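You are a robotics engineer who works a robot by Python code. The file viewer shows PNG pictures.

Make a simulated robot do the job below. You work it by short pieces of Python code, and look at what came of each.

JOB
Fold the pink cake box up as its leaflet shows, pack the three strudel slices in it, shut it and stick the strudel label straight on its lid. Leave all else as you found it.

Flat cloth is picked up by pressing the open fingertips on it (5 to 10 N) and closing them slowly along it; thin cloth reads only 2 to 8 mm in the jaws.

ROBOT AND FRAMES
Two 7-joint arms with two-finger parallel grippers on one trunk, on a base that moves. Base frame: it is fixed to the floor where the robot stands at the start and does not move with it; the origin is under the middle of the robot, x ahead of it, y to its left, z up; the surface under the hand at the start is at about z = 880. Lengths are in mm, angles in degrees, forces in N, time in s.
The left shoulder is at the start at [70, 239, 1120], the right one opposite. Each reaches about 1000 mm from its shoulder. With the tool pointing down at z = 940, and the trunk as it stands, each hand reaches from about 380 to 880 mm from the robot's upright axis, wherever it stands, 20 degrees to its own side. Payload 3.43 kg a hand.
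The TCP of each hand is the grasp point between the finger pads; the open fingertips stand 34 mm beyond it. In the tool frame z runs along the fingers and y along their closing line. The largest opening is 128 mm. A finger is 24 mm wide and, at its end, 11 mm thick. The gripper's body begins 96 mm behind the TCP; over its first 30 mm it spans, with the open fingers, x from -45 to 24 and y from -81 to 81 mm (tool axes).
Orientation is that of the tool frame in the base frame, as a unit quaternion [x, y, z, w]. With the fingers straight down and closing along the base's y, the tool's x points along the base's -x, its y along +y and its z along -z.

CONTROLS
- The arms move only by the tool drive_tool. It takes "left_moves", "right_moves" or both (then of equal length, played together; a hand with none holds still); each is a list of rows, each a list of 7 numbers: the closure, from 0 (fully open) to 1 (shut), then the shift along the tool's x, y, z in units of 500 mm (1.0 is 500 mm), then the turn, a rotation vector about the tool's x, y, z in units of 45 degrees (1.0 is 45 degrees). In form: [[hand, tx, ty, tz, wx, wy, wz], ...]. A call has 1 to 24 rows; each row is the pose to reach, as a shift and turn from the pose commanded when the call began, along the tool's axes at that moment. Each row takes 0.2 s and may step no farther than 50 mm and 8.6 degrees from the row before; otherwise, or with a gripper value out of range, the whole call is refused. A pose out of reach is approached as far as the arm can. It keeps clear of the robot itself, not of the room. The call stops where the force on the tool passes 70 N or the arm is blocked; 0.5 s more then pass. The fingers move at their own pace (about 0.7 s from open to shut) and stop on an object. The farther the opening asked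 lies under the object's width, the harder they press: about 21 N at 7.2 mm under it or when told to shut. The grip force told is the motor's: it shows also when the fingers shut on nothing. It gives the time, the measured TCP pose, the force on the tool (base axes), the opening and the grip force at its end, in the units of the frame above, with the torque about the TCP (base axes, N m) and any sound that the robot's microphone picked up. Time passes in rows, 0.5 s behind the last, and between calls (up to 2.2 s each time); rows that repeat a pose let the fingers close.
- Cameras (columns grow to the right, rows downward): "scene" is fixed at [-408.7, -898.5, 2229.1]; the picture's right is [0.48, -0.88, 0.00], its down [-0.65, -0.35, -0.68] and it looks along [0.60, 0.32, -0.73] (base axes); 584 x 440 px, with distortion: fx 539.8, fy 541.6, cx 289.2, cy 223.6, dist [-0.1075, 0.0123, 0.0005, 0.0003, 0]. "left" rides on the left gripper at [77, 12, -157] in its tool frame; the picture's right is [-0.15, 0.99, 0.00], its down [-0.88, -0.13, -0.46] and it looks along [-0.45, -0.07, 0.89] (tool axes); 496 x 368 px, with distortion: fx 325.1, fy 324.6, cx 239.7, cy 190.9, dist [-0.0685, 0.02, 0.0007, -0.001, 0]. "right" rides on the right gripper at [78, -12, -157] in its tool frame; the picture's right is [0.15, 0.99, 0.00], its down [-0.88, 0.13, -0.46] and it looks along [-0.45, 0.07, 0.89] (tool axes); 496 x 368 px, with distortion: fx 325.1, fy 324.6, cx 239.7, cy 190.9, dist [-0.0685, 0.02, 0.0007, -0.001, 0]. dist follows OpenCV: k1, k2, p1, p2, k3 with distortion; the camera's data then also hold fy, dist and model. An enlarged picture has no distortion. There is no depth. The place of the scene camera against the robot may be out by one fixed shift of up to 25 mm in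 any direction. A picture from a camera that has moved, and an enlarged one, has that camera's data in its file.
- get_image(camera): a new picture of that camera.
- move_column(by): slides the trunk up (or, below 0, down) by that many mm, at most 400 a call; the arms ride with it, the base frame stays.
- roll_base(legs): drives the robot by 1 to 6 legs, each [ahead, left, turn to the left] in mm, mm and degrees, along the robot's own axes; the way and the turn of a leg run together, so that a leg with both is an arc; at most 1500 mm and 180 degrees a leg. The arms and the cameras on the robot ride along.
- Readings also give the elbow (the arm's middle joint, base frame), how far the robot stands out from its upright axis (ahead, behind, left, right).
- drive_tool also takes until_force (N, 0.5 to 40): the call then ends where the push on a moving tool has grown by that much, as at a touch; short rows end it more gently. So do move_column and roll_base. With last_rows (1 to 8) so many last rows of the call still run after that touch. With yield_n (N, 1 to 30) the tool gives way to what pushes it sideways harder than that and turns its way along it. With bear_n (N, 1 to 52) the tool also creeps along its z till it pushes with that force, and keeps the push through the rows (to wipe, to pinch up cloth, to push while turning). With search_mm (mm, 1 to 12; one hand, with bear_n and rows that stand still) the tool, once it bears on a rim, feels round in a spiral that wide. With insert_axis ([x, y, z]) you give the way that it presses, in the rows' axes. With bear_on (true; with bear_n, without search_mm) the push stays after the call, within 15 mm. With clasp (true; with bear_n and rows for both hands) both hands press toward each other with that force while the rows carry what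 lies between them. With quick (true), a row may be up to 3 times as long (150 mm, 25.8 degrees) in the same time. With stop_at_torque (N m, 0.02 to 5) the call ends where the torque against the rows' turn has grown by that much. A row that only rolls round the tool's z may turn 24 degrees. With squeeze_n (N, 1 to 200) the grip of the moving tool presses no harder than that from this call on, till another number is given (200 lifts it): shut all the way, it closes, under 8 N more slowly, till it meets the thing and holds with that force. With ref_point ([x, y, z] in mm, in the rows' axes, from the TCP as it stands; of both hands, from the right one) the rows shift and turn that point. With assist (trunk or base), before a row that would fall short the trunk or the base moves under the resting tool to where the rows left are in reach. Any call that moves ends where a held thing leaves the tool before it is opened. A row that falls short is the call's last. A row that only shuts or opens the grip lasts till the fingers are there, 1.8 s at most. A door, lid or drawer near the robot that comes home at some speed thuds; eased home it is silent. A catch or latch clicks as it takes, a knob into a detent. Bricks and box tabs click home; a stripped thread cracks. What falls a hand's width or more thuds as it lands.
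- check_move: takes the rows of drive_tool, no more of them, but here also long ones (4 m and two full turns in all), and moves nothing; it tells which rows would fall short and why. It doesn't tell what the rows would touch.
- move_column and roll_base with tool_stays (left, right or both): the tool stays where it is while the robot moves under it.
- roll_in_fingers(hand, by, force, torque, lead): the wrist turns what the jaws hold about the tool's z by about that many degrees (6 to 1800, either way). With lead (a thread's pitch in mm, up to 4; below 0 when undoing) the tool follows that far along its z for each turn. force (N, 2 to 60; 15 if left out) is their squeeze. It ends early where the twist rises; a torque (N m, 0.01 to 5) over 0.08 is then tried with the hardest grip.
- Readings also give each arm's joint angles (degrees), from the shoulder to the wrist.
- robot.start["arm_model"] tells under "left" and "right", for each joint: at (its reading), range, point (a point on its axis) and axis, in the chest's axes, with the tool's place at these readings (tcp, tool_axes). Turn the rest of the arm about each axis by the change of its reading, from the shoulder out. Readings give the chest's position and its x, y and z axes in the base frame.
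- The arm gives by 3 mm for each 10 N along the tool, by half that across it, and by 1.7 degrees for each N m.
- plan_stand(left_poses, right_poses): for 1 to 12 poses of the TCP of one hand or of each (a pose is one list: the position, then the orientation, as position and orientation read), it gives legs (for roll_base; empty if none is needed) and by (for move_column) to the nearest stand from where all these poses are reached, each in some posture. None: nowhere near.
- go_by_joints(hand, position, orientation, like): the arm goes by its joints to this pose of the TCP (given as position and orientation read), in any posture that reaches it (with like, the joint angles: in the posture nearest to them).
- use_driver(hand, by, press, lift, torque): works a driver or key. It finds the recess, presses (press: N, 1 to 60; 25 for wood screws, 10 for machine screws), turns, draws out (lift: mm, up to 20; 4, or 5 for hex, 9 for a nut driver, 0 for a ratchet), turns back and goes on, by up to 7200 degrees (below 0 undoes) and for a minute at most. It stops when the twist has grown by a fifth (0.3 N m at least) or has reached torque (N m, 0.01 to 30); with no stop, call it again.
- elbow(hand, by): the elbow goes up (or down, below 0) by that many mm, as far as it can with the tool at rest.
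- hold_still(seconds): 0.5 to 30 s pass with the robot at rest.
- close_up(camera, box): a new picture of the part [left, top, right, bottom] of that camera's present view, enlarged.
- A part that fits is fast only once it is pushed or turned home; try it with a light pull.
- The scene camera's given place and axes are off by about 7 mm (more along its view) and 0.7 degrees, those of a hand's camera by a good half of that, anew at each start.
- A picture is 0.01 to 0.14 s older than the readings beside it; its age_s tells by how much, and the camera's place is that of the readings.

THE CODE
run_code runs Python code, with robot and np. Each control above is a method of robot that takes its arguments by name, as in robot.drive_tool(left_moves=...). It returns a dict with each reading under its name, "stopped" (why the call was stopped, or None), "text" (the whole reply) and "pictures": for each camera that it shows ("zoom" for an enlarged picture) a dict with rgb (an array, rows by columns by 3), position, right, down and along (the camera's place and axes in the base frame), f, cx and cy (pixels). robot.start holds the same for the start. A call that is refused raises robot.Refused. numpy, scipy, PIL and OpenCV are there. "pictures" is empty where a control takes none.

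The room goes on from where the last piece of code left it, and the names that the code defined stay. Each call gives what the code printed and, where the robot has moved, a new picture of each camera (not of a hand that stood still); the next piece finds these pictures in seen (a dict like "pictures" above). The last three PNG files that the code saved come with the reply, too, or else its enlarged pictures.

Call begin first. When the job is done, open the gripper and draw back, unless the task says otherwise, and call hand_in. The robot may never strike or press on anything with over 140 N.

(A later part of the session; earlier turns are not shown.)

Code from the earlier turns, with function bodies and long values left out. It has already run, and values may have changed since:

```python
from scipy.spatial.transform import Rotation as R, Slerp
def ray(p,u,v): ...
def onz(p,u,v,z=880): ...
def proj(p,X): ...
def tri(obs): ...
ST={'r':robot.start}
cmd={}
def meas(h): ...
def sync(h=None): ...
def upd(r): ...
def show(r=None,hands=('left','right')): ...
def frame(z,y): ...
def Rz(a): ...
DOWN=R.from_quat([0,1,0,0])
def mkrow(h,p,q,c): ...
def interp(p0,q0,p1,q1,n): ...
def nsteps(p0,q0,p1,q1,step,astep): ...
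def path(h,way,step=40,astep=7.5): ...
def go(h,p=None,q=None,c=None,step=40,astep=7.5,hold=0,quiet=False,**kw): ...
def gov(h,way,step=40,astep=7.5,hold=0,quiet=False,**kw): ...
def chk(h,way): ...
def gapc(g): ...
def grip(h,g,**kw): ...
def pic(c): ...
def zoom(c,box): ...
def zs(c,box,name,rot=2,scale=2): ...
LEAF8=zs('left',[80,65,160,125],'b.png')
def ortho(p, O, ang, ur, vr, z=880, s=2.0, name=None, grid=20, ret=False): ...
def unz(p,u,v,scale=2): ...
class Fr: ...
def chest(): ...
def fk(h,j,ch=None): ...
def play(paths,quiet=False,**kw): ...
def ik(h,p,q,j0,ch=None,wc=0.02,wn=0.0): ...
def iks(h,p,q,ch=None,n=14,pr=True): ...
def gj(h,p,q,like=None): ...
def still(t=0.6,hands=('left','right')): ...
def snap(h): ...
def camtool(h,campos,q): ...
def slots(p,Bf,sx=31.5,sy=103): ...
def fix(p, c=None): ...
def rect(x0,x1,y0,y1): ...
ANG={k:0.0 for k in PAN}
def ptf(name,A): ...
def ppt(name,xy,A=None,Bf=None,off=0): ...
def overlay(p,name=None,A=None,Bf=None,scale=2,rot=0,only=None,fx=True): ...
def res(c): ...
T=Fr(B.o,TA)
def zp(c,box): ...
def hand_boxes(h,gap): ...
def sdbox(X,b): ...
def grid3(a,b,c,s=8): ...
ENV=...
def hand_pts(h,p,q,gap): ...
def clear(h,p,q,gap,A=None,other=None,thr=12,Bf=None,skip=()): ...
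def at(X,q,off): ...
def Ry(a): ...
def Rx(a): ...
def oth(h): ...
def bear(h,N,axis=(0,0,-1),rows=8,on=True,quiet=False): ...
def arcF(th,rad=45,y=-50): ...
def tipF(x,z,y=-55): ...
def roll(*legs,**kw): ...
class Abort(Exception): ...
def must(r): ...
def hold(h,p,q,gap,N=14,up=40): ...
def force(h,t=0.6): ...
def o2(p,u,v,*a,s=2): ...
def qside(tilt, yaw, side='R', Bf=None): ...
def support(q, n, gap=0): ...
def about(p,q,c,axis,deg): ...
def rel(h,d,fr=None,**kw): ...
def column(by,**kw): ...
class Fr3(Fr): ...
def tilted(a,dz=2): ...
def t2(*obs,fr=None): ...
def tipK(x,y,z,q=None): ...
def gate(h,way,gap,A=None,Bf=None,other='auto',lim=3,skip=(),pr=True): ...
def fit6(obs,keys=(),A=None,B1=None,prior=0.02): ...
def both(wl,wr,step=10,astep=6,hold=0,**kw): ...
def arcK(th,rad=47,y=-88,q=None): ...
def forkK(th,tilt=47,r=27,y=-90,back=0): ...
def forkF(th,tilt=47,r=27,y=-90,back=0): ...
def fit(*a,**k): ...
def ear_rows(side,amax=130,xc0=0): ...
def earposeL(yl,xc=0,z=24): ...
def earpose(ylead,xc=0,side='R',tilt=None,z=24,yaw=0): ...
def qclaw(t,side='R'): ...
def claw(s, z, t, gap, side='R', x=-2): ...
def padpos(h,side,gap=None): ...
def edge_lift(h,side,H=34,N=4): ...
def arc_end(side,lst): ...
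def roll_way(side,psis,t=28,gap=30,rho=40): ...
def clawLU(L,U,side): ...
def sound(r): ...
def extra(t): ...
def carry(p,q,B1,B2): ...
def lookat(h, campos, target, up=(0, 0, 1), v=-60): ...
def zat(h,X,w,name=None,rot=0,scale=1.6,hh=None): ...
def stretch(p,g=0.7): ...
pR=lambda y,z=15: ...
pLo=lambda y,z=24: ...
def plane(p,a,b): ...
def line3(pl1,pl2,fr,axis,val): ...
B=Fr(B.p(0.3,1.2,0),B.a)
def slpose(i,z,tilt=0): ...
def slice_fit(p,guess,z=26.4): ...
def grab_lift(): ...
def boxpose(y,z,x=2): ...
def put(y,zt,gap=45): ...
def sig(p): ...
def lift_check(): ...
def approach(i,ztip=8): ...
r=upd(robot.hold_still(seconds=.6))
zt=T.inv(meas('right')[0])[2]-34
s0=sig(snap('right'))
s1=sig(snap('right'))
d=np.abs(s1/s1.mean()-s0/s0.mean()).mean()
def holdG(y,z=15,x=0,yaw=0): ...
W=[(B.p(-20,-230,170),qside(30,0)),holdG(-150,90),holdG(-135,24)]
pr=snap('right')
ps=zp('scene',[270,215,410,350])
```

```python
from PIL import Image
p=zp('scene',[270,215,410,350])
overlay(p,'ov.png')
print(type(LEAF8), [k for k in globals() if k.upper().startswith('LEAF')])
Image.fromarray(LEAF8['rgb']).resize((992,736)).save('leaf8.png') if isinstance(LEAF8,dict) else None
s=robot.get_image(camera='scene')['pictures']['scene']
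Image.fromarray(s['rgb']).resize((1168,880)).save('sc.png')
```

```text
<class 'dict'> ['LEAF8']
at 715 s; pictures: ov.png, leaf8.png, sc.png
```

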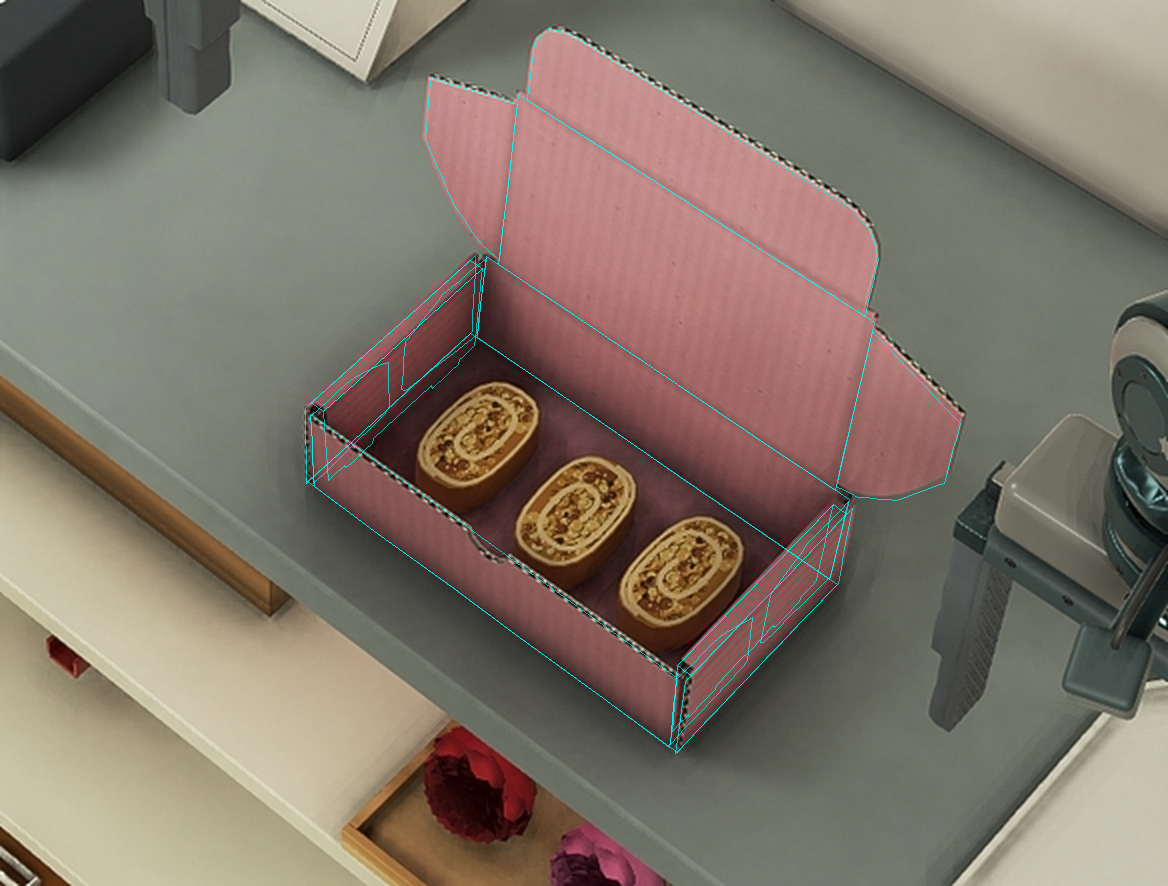

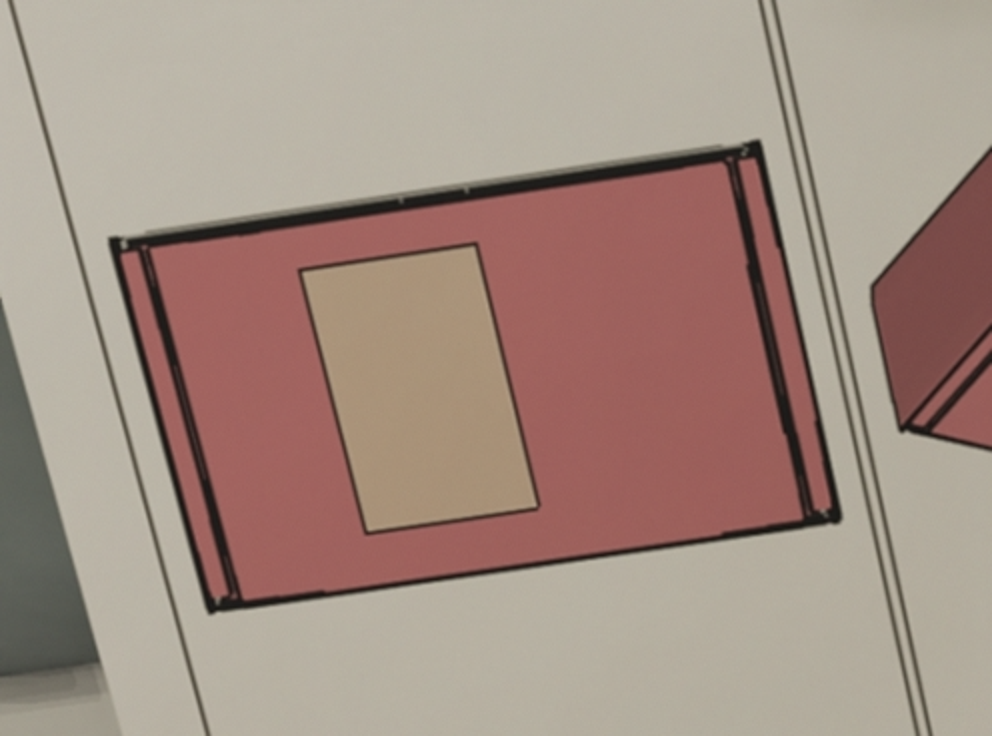

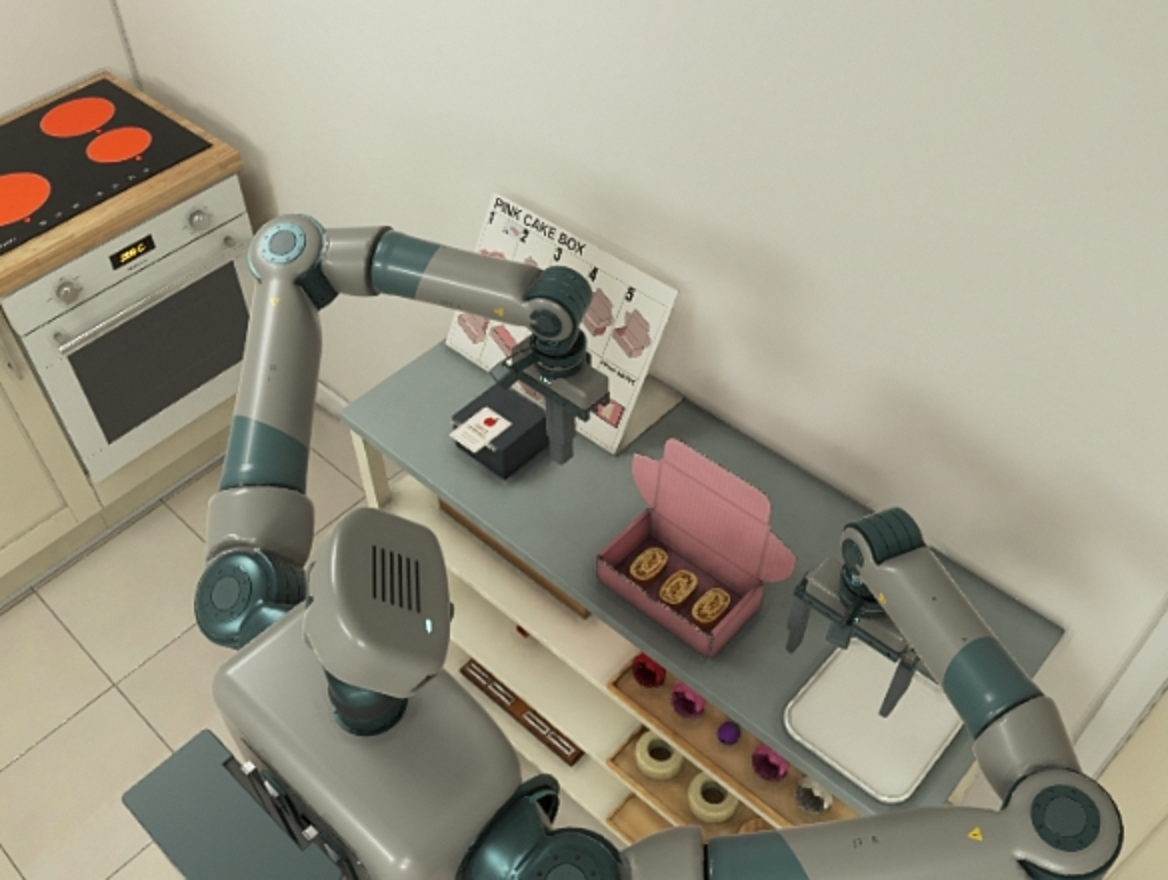

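```python
X=ENV['tray']; ENV['tray']=X[X[:,2]<=880+11].copy(); ENV['tray'][ENV['tray'][:,2]>885,2]=880+17
print(np.unique(ENV['tray'][:,2]))
p0,q0=cmd['right']
way=[holdG(-215,110),holdG(-175,60),holdG(-140,28)]
ok=gate('right',way,128)
print(ok)
if ok:
    must(gov('right',way,step=25,astep=6))
    pr=snap('right'); overlay(pr,'ov.png')
```

```text
[880. 897.]
  0 []
  1 []
  2 ['tray/body 14']
every row is in reach
True
t=721.1 stop=None
  R p=[ 429.8 -745.5  919.7] z=[ 0.228  0.911 -0.344] y=[ 0.97  -0.243  0.002] F=[ 0.9 -0.3 -0.1] T=[0.0, -0.02, 0.02] gap=128.3 gf=0.0
  right joints allow a turn about the tool's z of: [310.0, -90.0]
at 721 s; pictures: scene, right, ov.png
```

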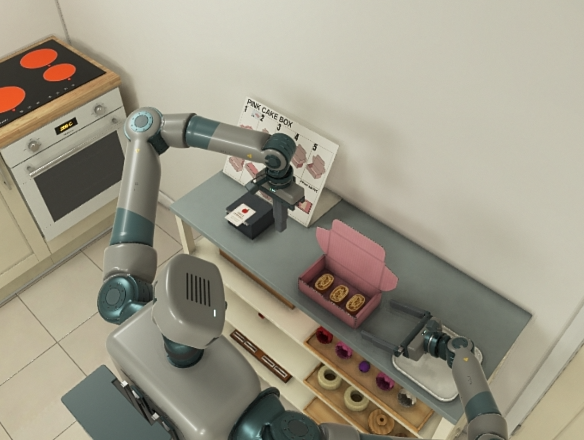

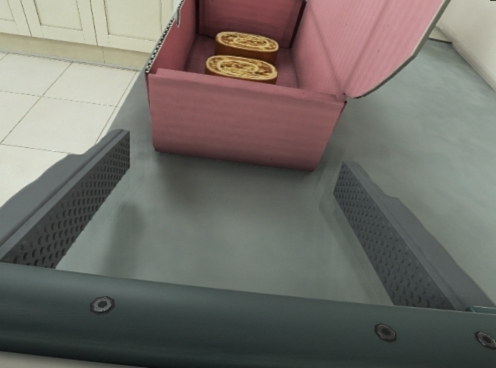

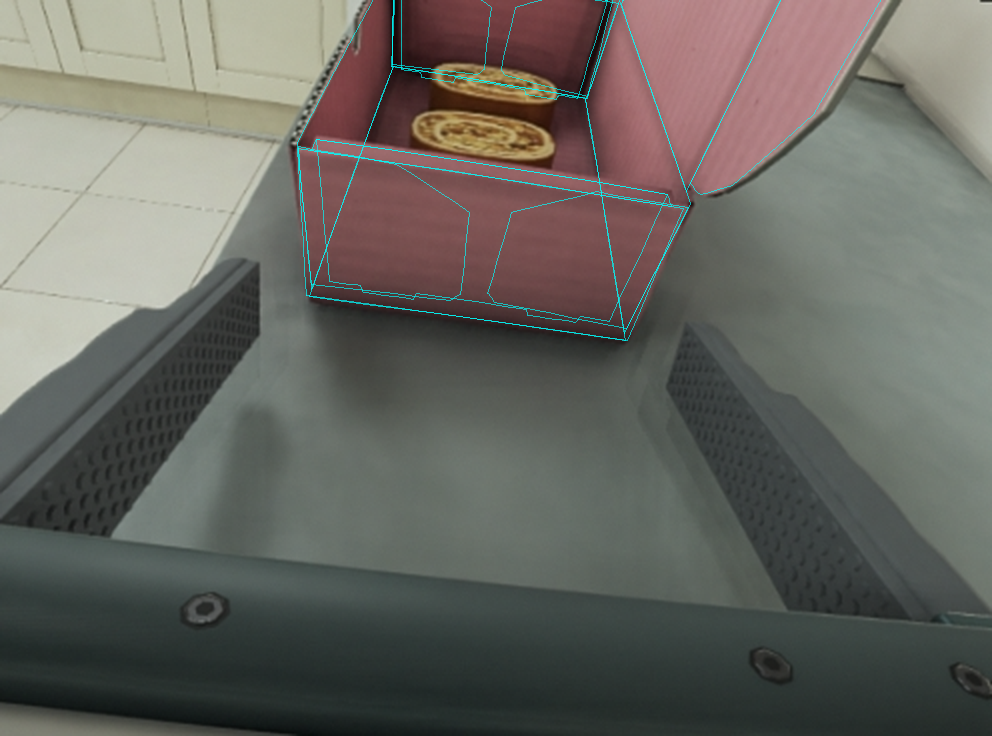

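```python
way=[holdG(-116,18)]
ok=gate('right',way,128,lim=2)
print(ok)
must(gov('right',way,step=8,astep=6,hold=1))
pr=snap('right'); overlay(pr,'ov.png')
print(B.inv(meas('right')[0]+meas('right')[1].apply([0,0,34])))
z1=zs('right',[80,100,200,190],'z1.png',rot=0,scale=1.6); z2=zs('right',[290,125,410,215],'z2.png',rot=0,scale=1.6)
```

```text
0 ['F/tip- 7', 'K/tip+ 7', 'eFR/tip- 7', 'eKR/tip+ 7', 'oR/tip+ 4', 'oR/tip- 4', 'table/tip+ 7', 'table/tip- 7', 'tray/body 3']
every row is in reach
True
t=722.6 stop=None
  R p=[ 435.8 -723.2  909.2] z=[ 0.228  0.911 -0.344] y=[ 0.97  -0.243  0.002] F=[0.3 1.1 0.2] T=[0.01, 0.02, 0.01] gap=128.3 gf=0.1
  right joints allow a turn about the tool's z of: [320.0, -90.0]
[   0.7 -115.4   17.5]
at 723 s; pictures: scene, right, ov.png, z1.png, z2.png
```

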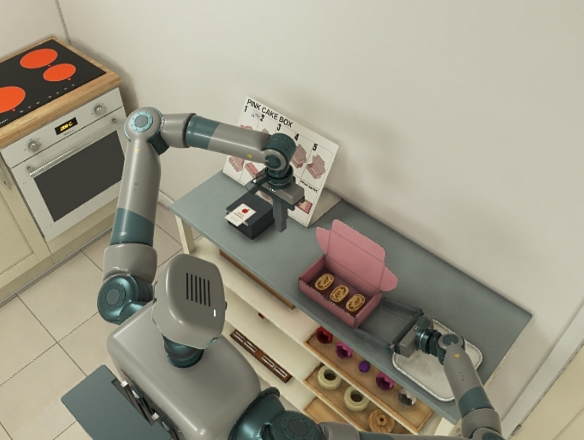

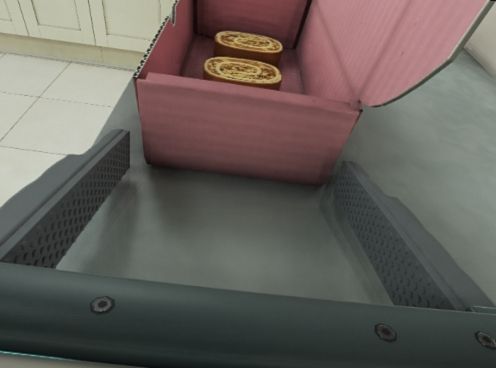

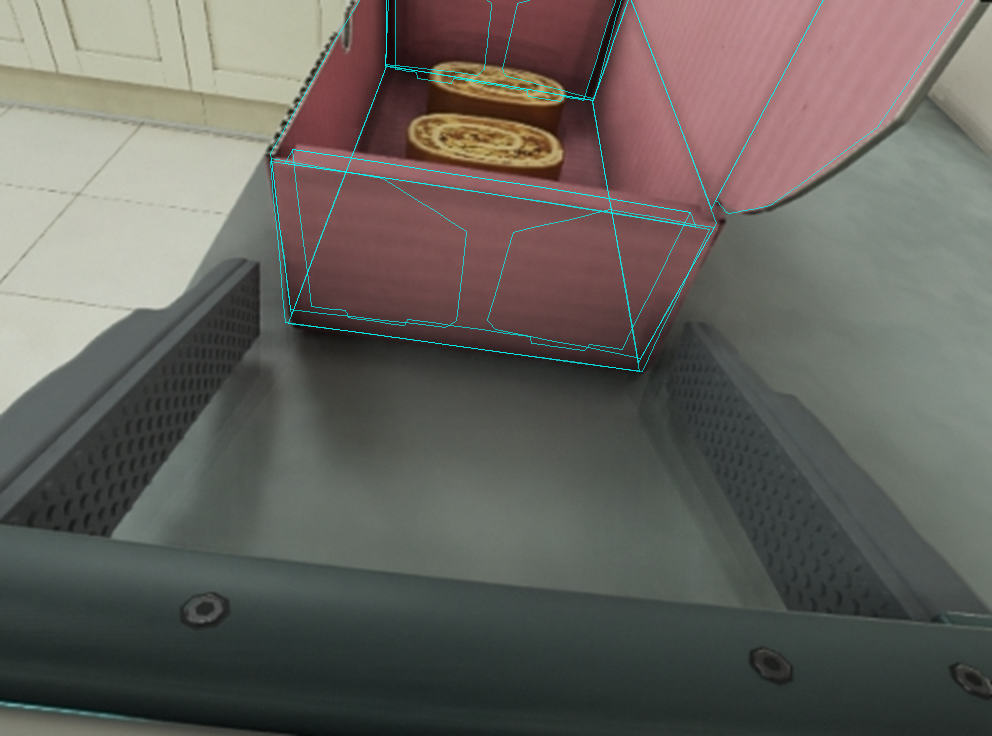

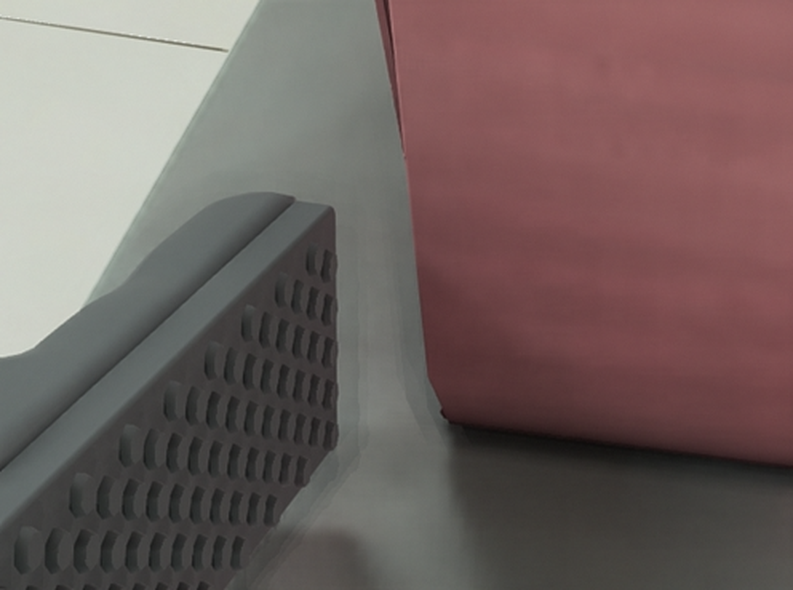

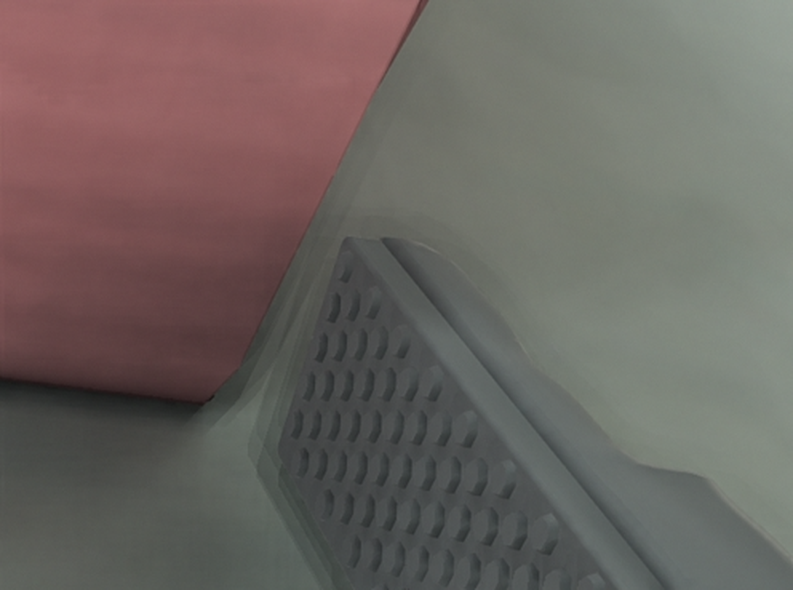

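```python
r=gov('right',[holdG(-104,16.5,0.2),holdG(-84,15,0.2)],step=3,until_force=2.5)
pr=snap('right'); overlay(pr,'ov.png')
print(B.inv(meas('right')[0]+meas('right')[1].apply([0,0,34])), force('right'))
```

```text
t=725.5 stop=None
  R p=[ 443.2 -691.7  907.8] z=[ 0.228  0.911 -0.343] y=[ 0.97  -0.242  0.002] F=[-0.7 -0.3 -0.1] T=[0.01, 0.03, -0.02] gap=128.3 gf=0.1
  right joints allow a turn about the tool's z of: [320.0, -100.0]
[  0.2 -83.1  16.1] [-0.5  0.6  0.2]
at 726 s; pictures: scene, right, ov.png
```

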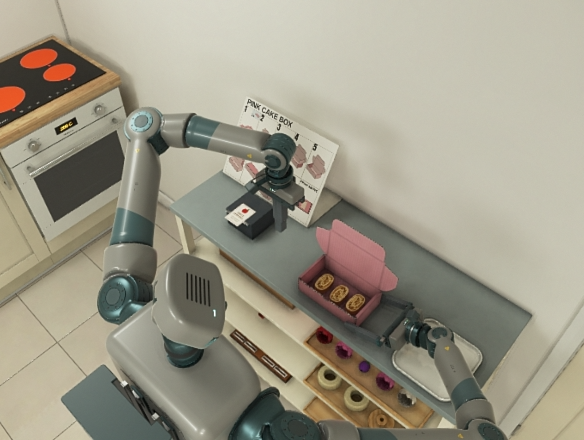

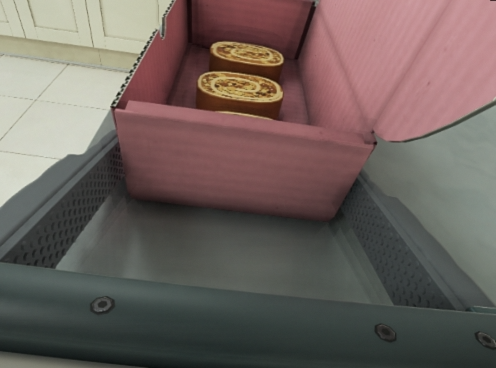

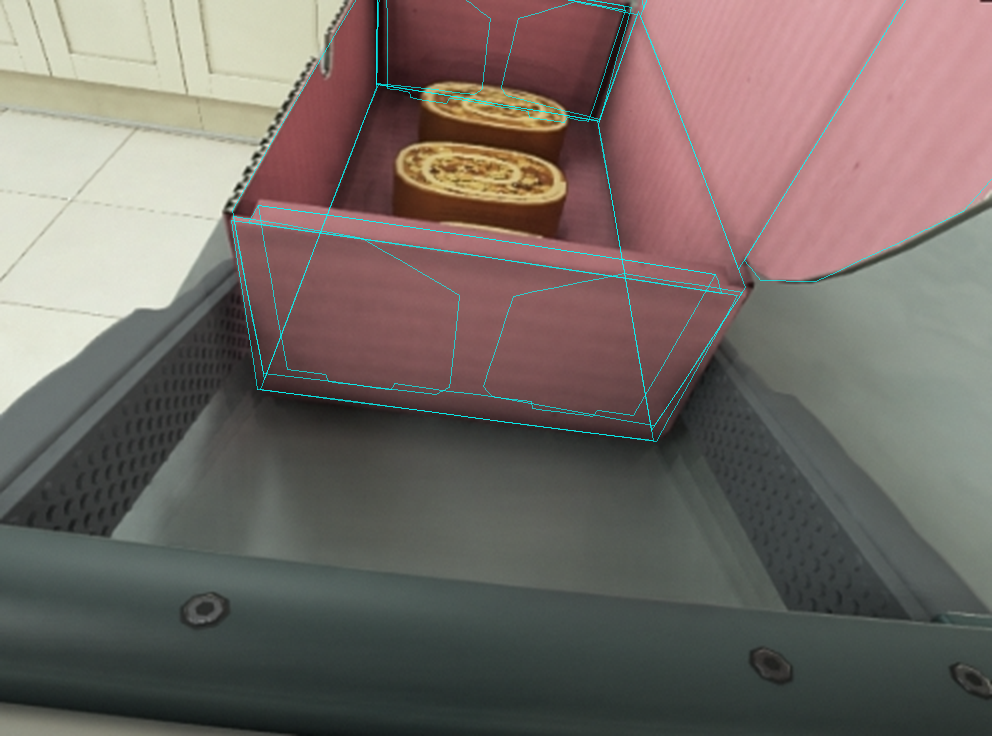

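```python
p,q=cmd['right']
r=play({'right':[(p,q,gapc(116))]*6},squeeze_n=11)
pr=snap('right'); overlay(pr,'ov.png')
print(force('right'))
ps=zp('scene',[270,215,410,350]); overlay(ps,'ov2.png')
```

```text
t=727.7 stop=None
  R p=[ 443.7 -691.6  907.5] z=[ 0.227  0.912 -0.342] y=[ 0.971 -0.241  0.001] F=[ 0.5 -0.2  0.2] T=[0.01, 0.07, -0.07] gap=120.6 gf=9.6
  right joints allow a turn about the tool's z of: [320.0, -100.0]
[ 0.1 -0.5 -0.6]
at 728 s; pictures: scene, right, ov.png, ov2.png
```

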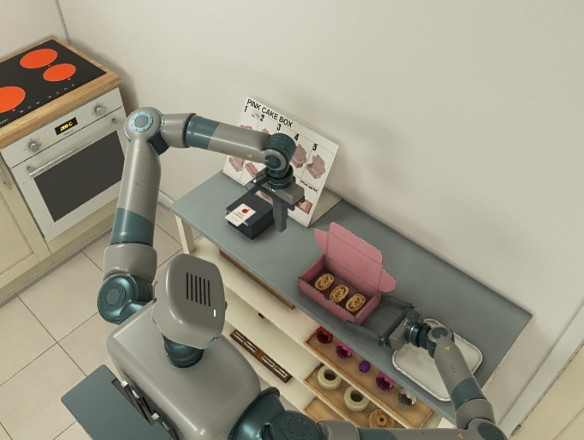

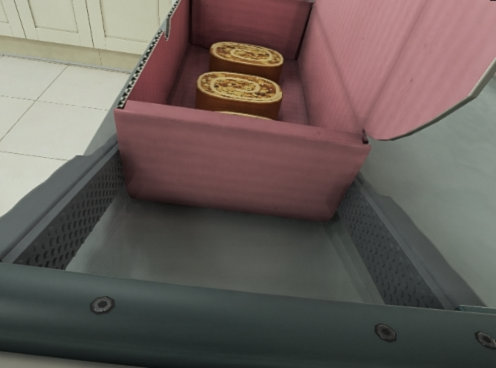

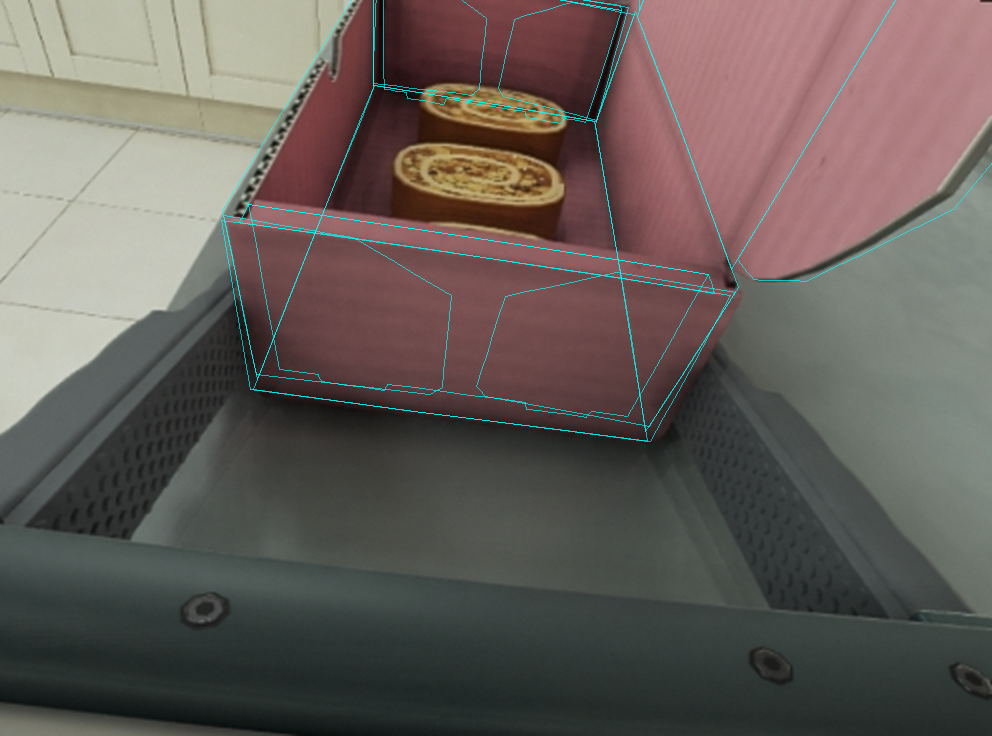

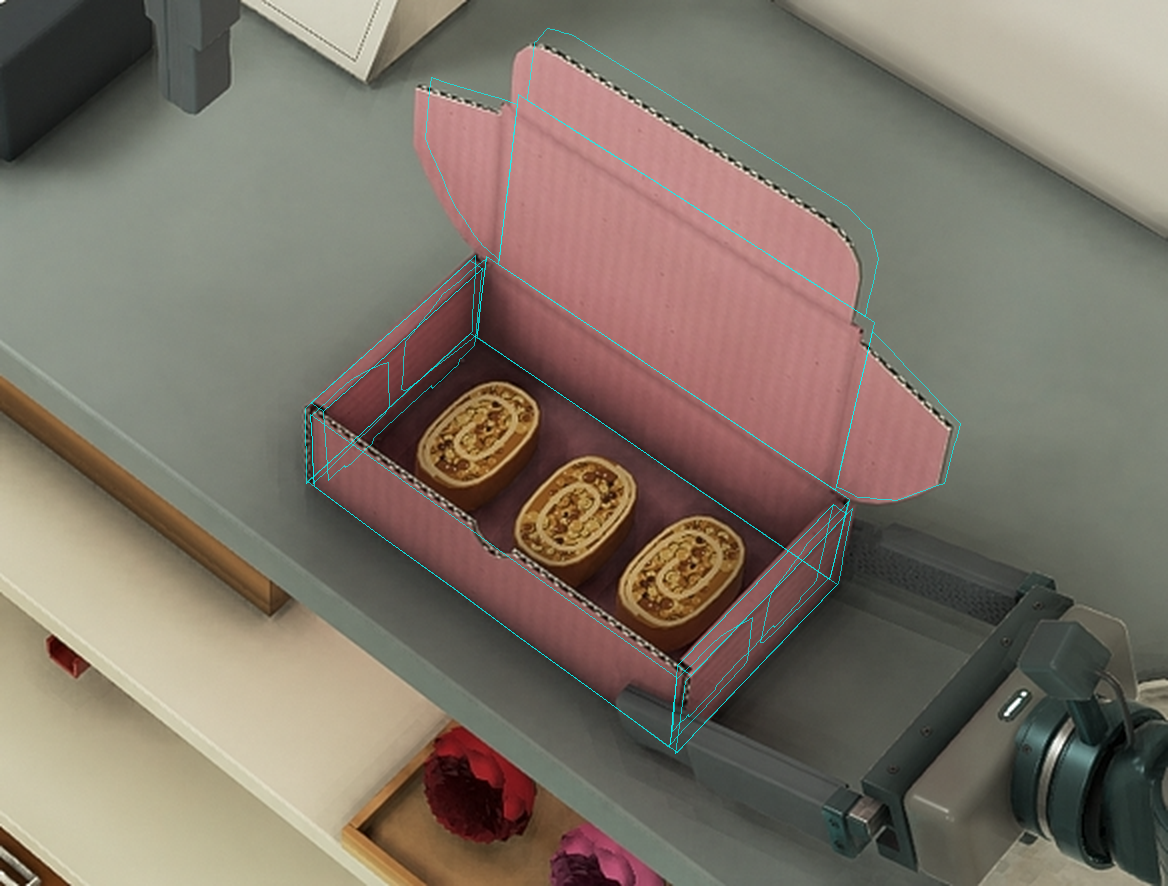

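```python
ANG.update(F=90,K=90,lid=0,dR=2,dL=0)
overlay(ps,'ov2.png')
def crease(side,A=None):
    s=1 if side=='L' else -1
    a,b=ppt('lid',[(118,98*s),(232,98*s)],A); u=(b-a)/np.linalg.norm(b-a); return a,u
def forkD(side,th,r=33,s=54,yaw0=90,A=None):
    # tip at height s up the crease from the hinge, r out from the crease; th fold angle
    a,u=crease(side,A); sg=1 if side=='L' else -1
    out=B.v([0,sg,0]); 
    q0=Rz(B.a+yaw0)*DOWN
    q0=R.from_rotvec(np.cross([0,0,1],u))*q0
    p0=at(a+u*s+out*r,q0,(0,0,34))
    return about(p0,q0,a,u,sg*th)
for side,ths in (('R',[0,30,60,90,120]),('L',[0,30,60,90,120])):
    print(side)
    for th in ths:
        p,q=forkD(side,th); A=dict(ANG); A['d'+side]=th
        print(th,B.inv(p),clear('left',p,q,4,A,oth('left')))
p,q=forkD('R',0)
chk('left',[(p+[0,0,150],q),(p,q)]+[forkD('R',t) for t in (30,60,90,120)])
p,q=forkD('L',0)
chk('left',[(p+[0,0,150],q),(p,q)]+[forkD('L',t) for t in (30,60,90,120)])
print(ST['r']['left_joints'] if 'left_joints' in ST['r'] else [k for k in ST['r']])
```

```text
R
0 [  59.5 -131.   147.5] ['dR/fin- 2', 'dR/tip- 2']
30 [  43.  -126.6  147.5] ['dR/fin- 2', 'dR/tip- 2']
60 [  30.9 -114.5  147.5] ['dR/fin- 2', 'dR/tip- 2']
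90 [ 26.5 -98.  147.5] ['dR/fin- 2', 'dR/tip- 2']
120 [ 30.9 -81.5 147.5] ['lid/fin+ 7', 'lid/tip+ 12', 'tuck/fin+ 7', 'dR/fin- 2', 'dR/tip- 2']
L
0 [ 59.5 131.  147.5] ['dL/tip+ 2', 'dL/fin+ 2']
30 [ 43.  126.6 147.5] ['dL/fin+ 2', 'dL/tip+ 2']
60 [ 30.9 114.5 147.5] ['dL/fin+ 2', 'dL/tip+ 2']
90 [ 26.5  98.  147.5] ['dL/fin- 2', 'dL/fin+ 2']
120 [ 30.9  81.5 147.5] ['lid/fin+ 7', 'lid/tip+ 12', 'tuck/fin+ 7', 'dL/fin+ 2', 'dL/tip+ 2']
every row is in reach
left hand would fall short: row 7 (row 7: joint 7 at its end (1 is at the shoulder); short by 5.0 mm and 94.0 degrees; another posture of the arm reaches the last pose; with assist the robot looks for a place from which the rows are in reach)
['stopped', 'text', 'time', 'left_position', 'left_orientation', 'left_ft_force', 'left_ft_torque', 'left_finger_gap', 'left_grasp_force', 'left_joint angles', 'left_elbow', 'right_position', 'right_orientation', 'right_ft_force', 'right_ft_torque', 'right_finger_gap', 'right_grasp_force', 'right_joint angles', 'right_elbow', 'trunk travel left (down, up)', 'robot x, y, heading', 'stands out', 'chest position', 'chest axes', 'pictures', 'arm_model', "right joints allow a turn about the tool's z of", "left joints allow a turn about the tool's z of", 'right hand out of reach, approached as far as the arm can', 'stopped in row 17 (right hand)', 'left_mean force', 'right_mean force', 'stopped in row 14 (right hand)', 'left hand out of reach, approached as far as the arm can', 'stopped in row 7 (left hand)', 'left_still pressing with', 'stopped in row 2 (right hand)', 'stopped in row 9 (left hand)', 'stopped in row 3 (left hand)', 'stopped in row 6 (right hand)', 'right_still pressing with', 'stopped in row 3 (right hand)', 'stopped in row 11 (right hand)', 'stopped in row 13 (right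 hand)', 'heard', 'stopped in row 4 (right hand)', 'stopped in row 4 (left hand)', 'stopped in row 12 (left hand)', 'stopped in row 2 (left hand)', 'stopped in row 14 (left hand)', 'stopped in row 6 (left hand)', 'stopped in row 7 (right hand)']
at 728 s; pictures: scene, ov2.png
```

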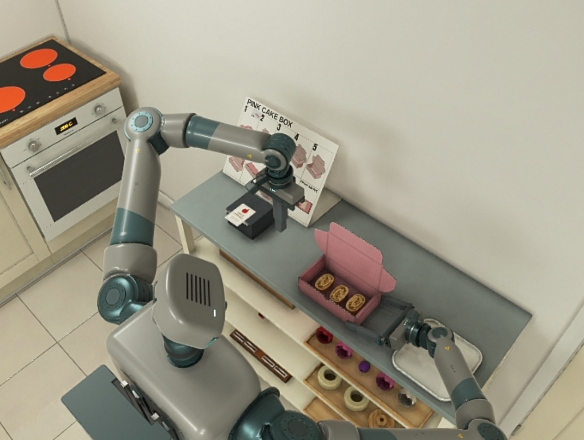

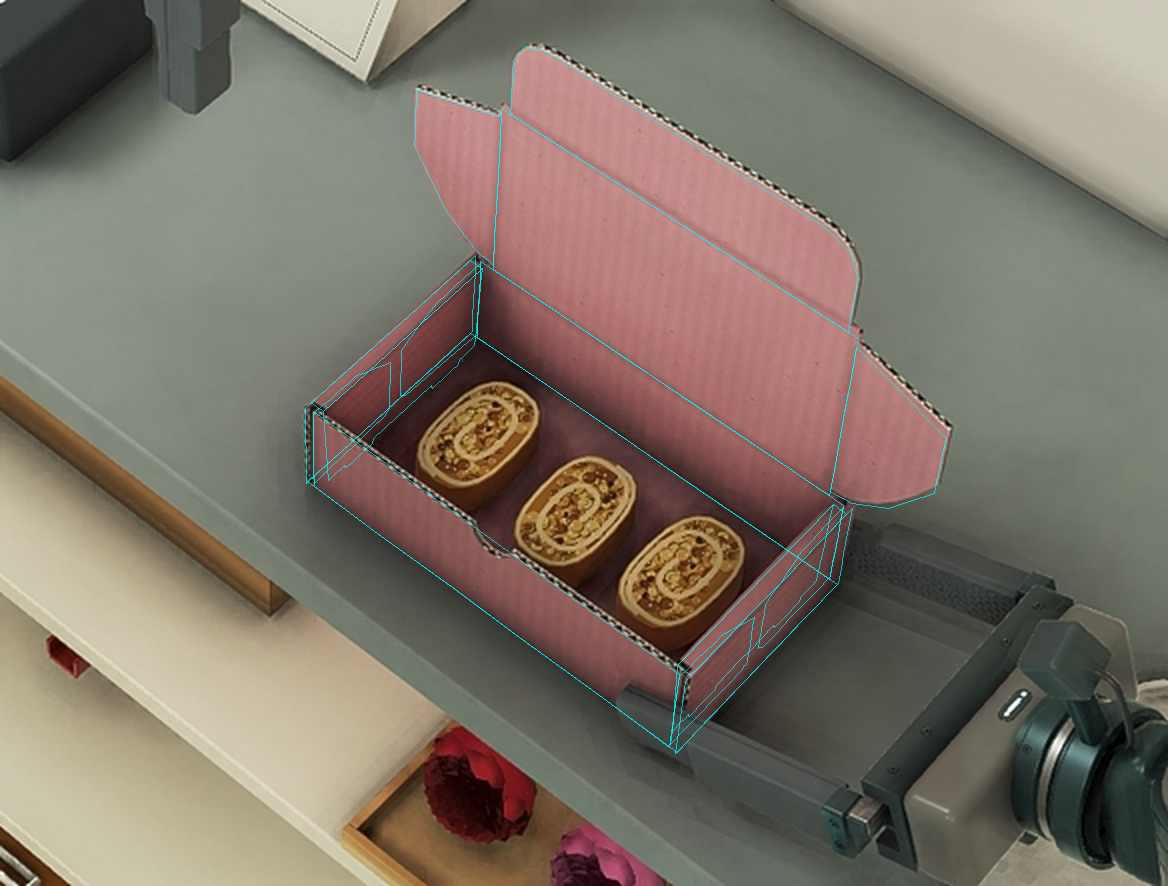

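```python
print(ST['r']['left_joint angles'],ST['r']["left joints allow a turn about the tool's z of"])
p,q=forkD('L',0,yaw0=-90)
chk('left',[(p+[0,0,150],q),(p,q)]+[forkD('L',t,yaw0=-90) for t in (30,60,90,120)])
p,q=forkD('R',0)
p0,q0=cmd['left']
way=[(p0+[0,0,15],q0),(B.p(20,0,310),Rz(B.a+45)*DOWN),(p+[0,0,160],q),(p+[0,0,70],q)]
ok=gate('left',way,30); print(ok)
if ok:
    way=[(w[0],w[1],gapc(30)) for w in way]
    must(gov('left',way,step=30,astep=7))
    pl=snap('left'); overlay(pl,'ov.png')
    ps=zp('scene',[270,200,430,350]); overlay(ps,'ov2.png')
```

```text
[119.4, 42.4, -102.9, 113.1, -67.6, 88.6, -111.7] [60.0, -300.0]
left hand would fall short: row 2, 3, 4, 5 (row 2: joint 6, 7 at its end (1 is at the shoulder); short by 54.0 mm and 34.0 degrees; another posture of the arm reaches the last pose; with assist the robot looks for a place from which the rows are in reach)
  0 []
  1 []
  2 []
  3 []
every row is in reach
True
t=733.2 stop=None
  L p=[ 495.2 -724.7 1096.5] z=[ 0.  0. -1.] y=[-0.969  0.246  0.   ] F=[-0.3  0.3 -0.8] T=[0.0, -0.01, -0.01] gap=30.2 gf=0.0
  left joints allow a turn about the tool's z of: [140.0, -220.0]
at 733 s; pictures: scene, left, ov.png, ov2.png
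```

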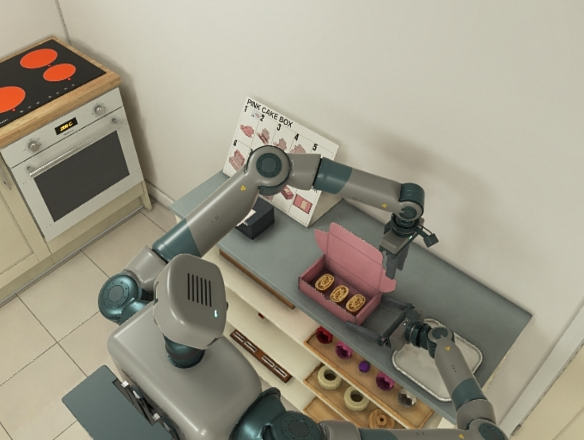

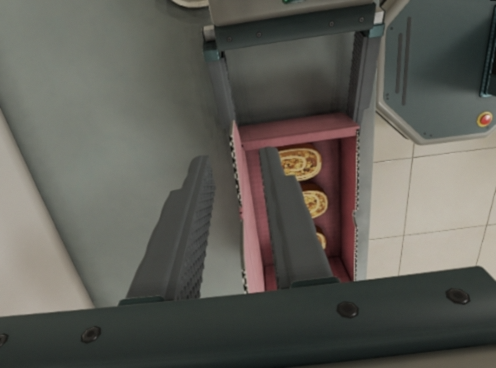

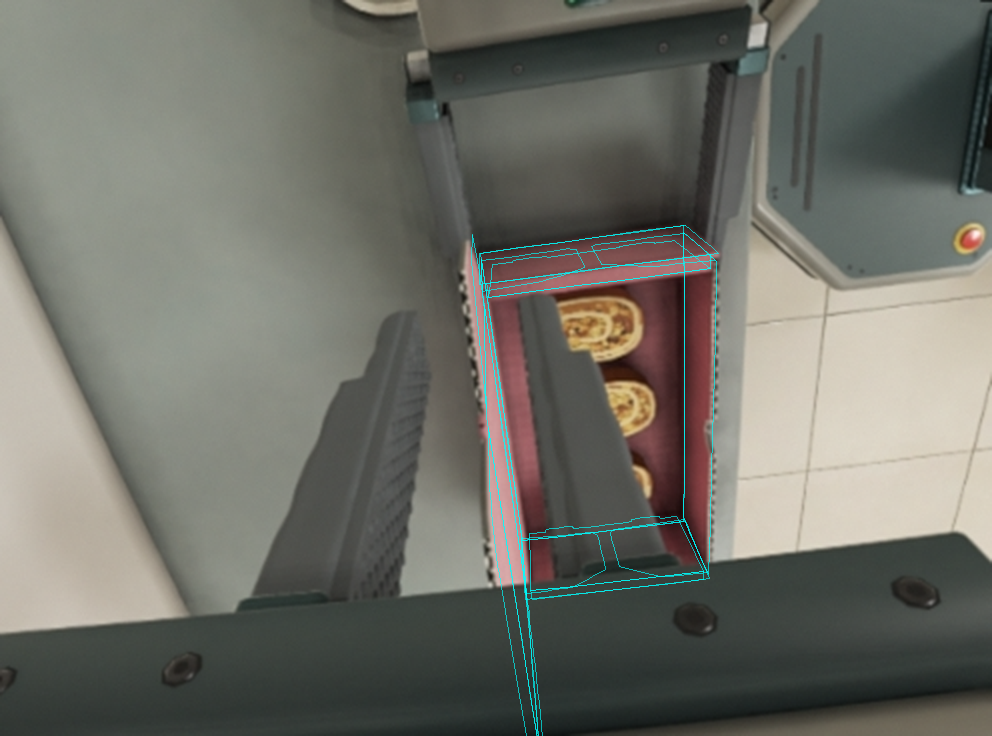

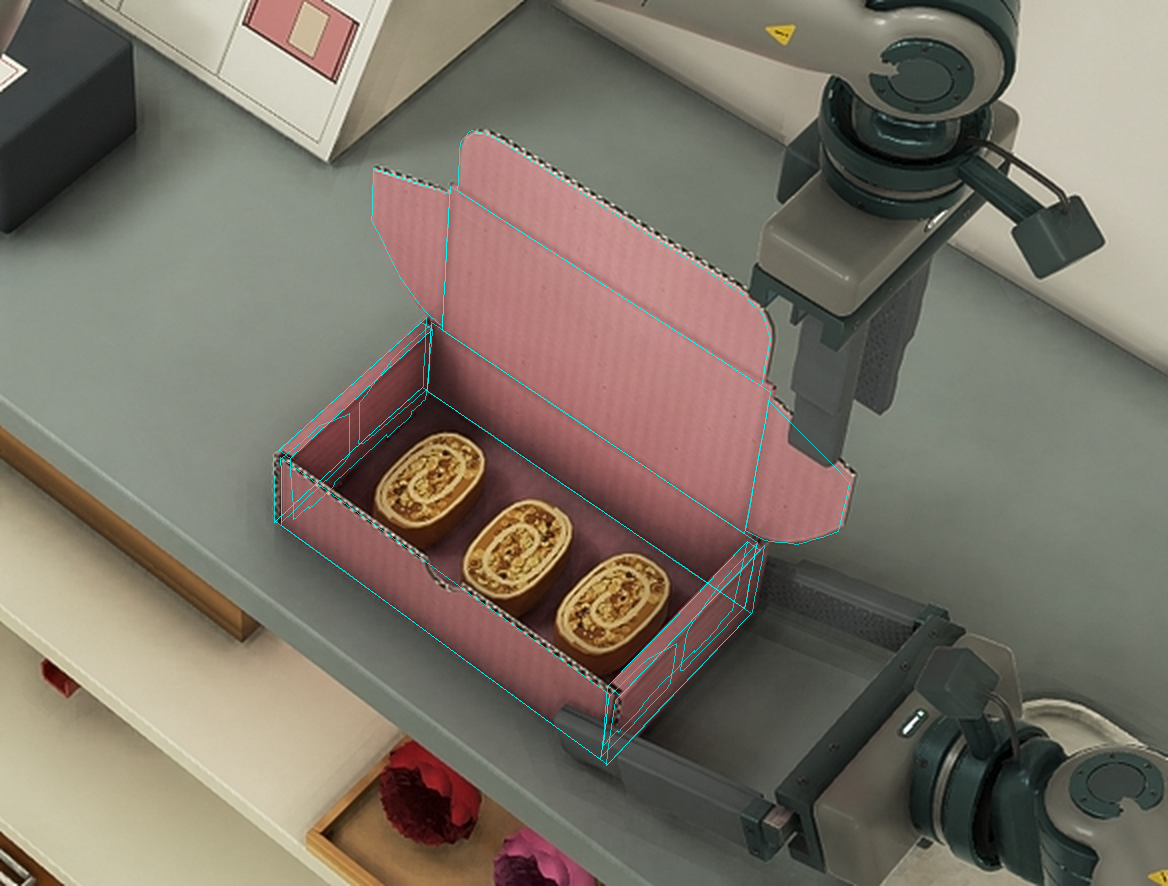

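```python
p,q=forkD('R',0)
r=go('left',p,q,step=10,until_force=3); must(r)
must(go('left',c=gapc(4.5),hold=2,quiet=True))
def arcD(side,t0,t1,dt=5,**k):
    n=int(np.ceil(abs(t1-t0)/dt)); return [forkD(side,t,**k) for t in np.linspace(t0,t1,n+1)[1:]]
r=gov('left',arcD('R',0,60),hold=1)
show(hands=('right',))
A=dict(ANG); A['dR']=60
ps=zp('scene',[270,200,430,350]); overlay(ps,'ov2.png',A)
overlay(snap('left'),'ov.png',A)
```

```text
t=736.6 stop=None
  L p=[ 495.6 -723.8 1028.3] z=[ 0.  0. -1.] y=[-0.969  0.246  0.   ] F=[ 0.6  0.  -0.6] T=[-0.02, 0.01, 0.0] gap=30.2 gf=0.0
  left joints allow a turn about the tool's z of: [140.0, -210.0]
t=740.5 stop=None
  L p=[ 472.5 -701.2 1027.7] z=[ 0.004  0.001 -1.   ] y=[-0.275  0.961 -0.001] F=[ 0.3 -0.9 -0.1] T=[0.0, -0.03, 0.02] gap=4.9 gf=2.2
  left joints allow a turn about the tool's z of: [90.0, -270.0]
t=740.5 stop=None
  R p=[ 443.4 -692.9  907.5] z=[ 0.227  0.912 -0.342] y=[ 0.971 -0.241  0.001] F=[ 0.5  1.8 -0.2] T=[-0.02, 0.04, -0.04] gap=120.6 gf=9.6
at 741 s; pictures: scene, left, ov2.png, ov.png
```

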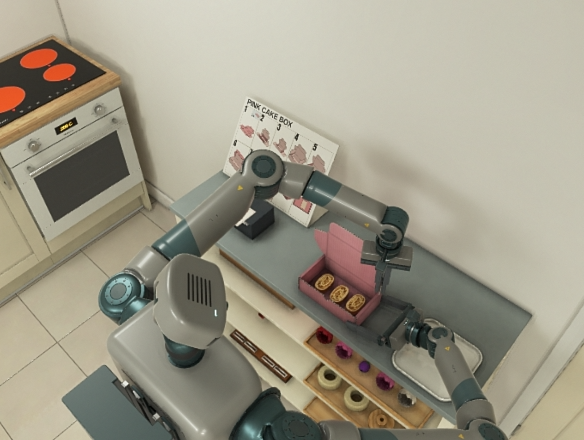

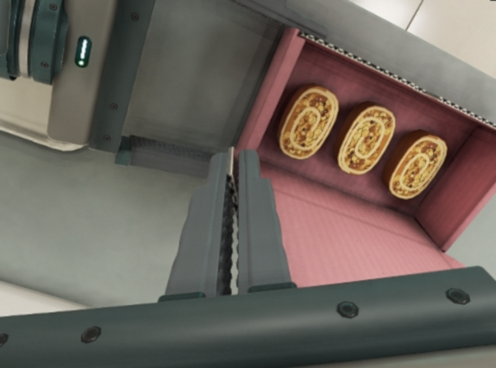

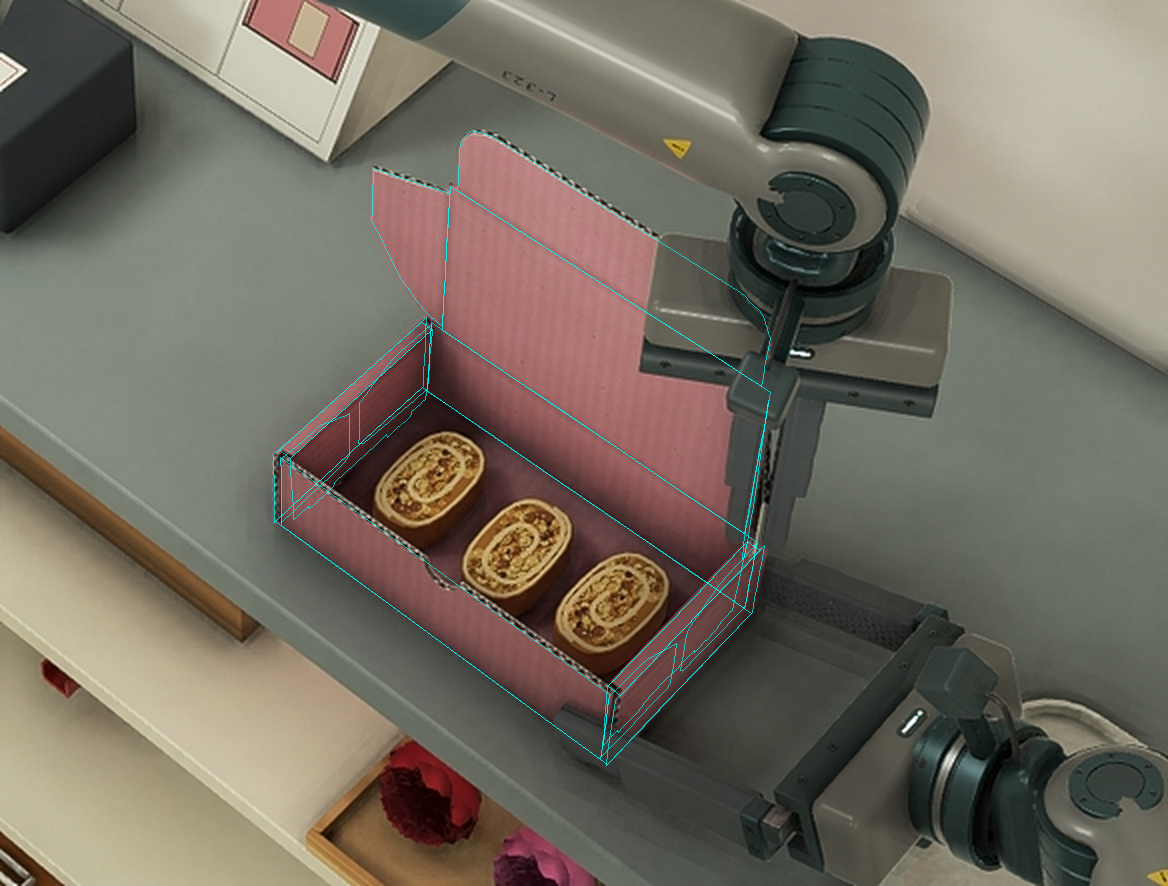

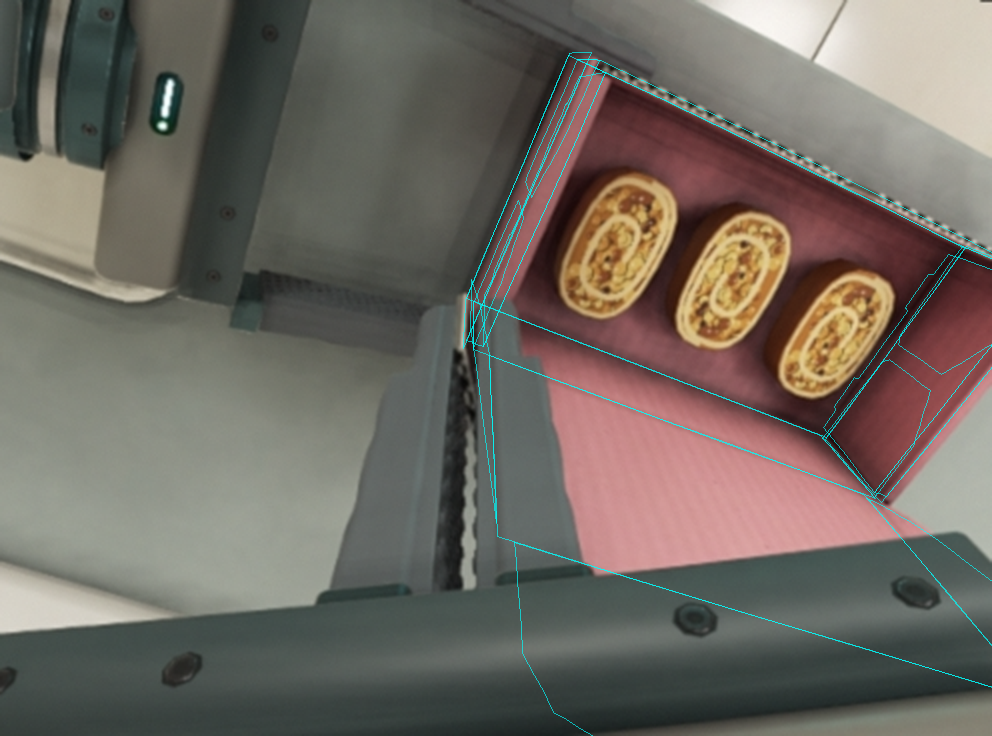

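```python
r=gov('left',arcD('R',60,126),hold=3); must(r)
A=dict(ANG); A['dR']=126
overlay(snap('left'),'ov.png',A)
r=gov('left',arcD('R',126,91),hold=1); must(r)
must(go('left',c=gapc(24),hold=2,quiet=True))
A['dR']=90
overlay(snap('left'),'ov1.png',A)
pr=snap('right'); overlay(pr,'ov2.png',A)
```

```text
t=744.0 stop=None
  L p=[ 482.2 -665.5 1029.2] z=[-0.003 -0.001 -1.   ] y=[ 0.767  0.642 -0.003] F=[-1.3  2.8  3.5] T=[-0.09, 0.13, 0.09] gap=5.9 gf=3.3
  left joints allow a turn about the tool's z of: [20.0, -340.0]
t=746.0 stop=None
  L p=[ 471.8 -682.8 1028.4] z=[-0.002  0.002 -1.   ] y=[0.256 0.967 0.002] F=[0.7 0.7 0.4] T=[-0.03, -0.03, 0.08] gap=4.8 gf=1.9
  left joints allow a turn about the tool's z of: [60.0, -300.0]
at 747 s; pictures: scene, left, ov.png, ov1.png, ov2.png
```

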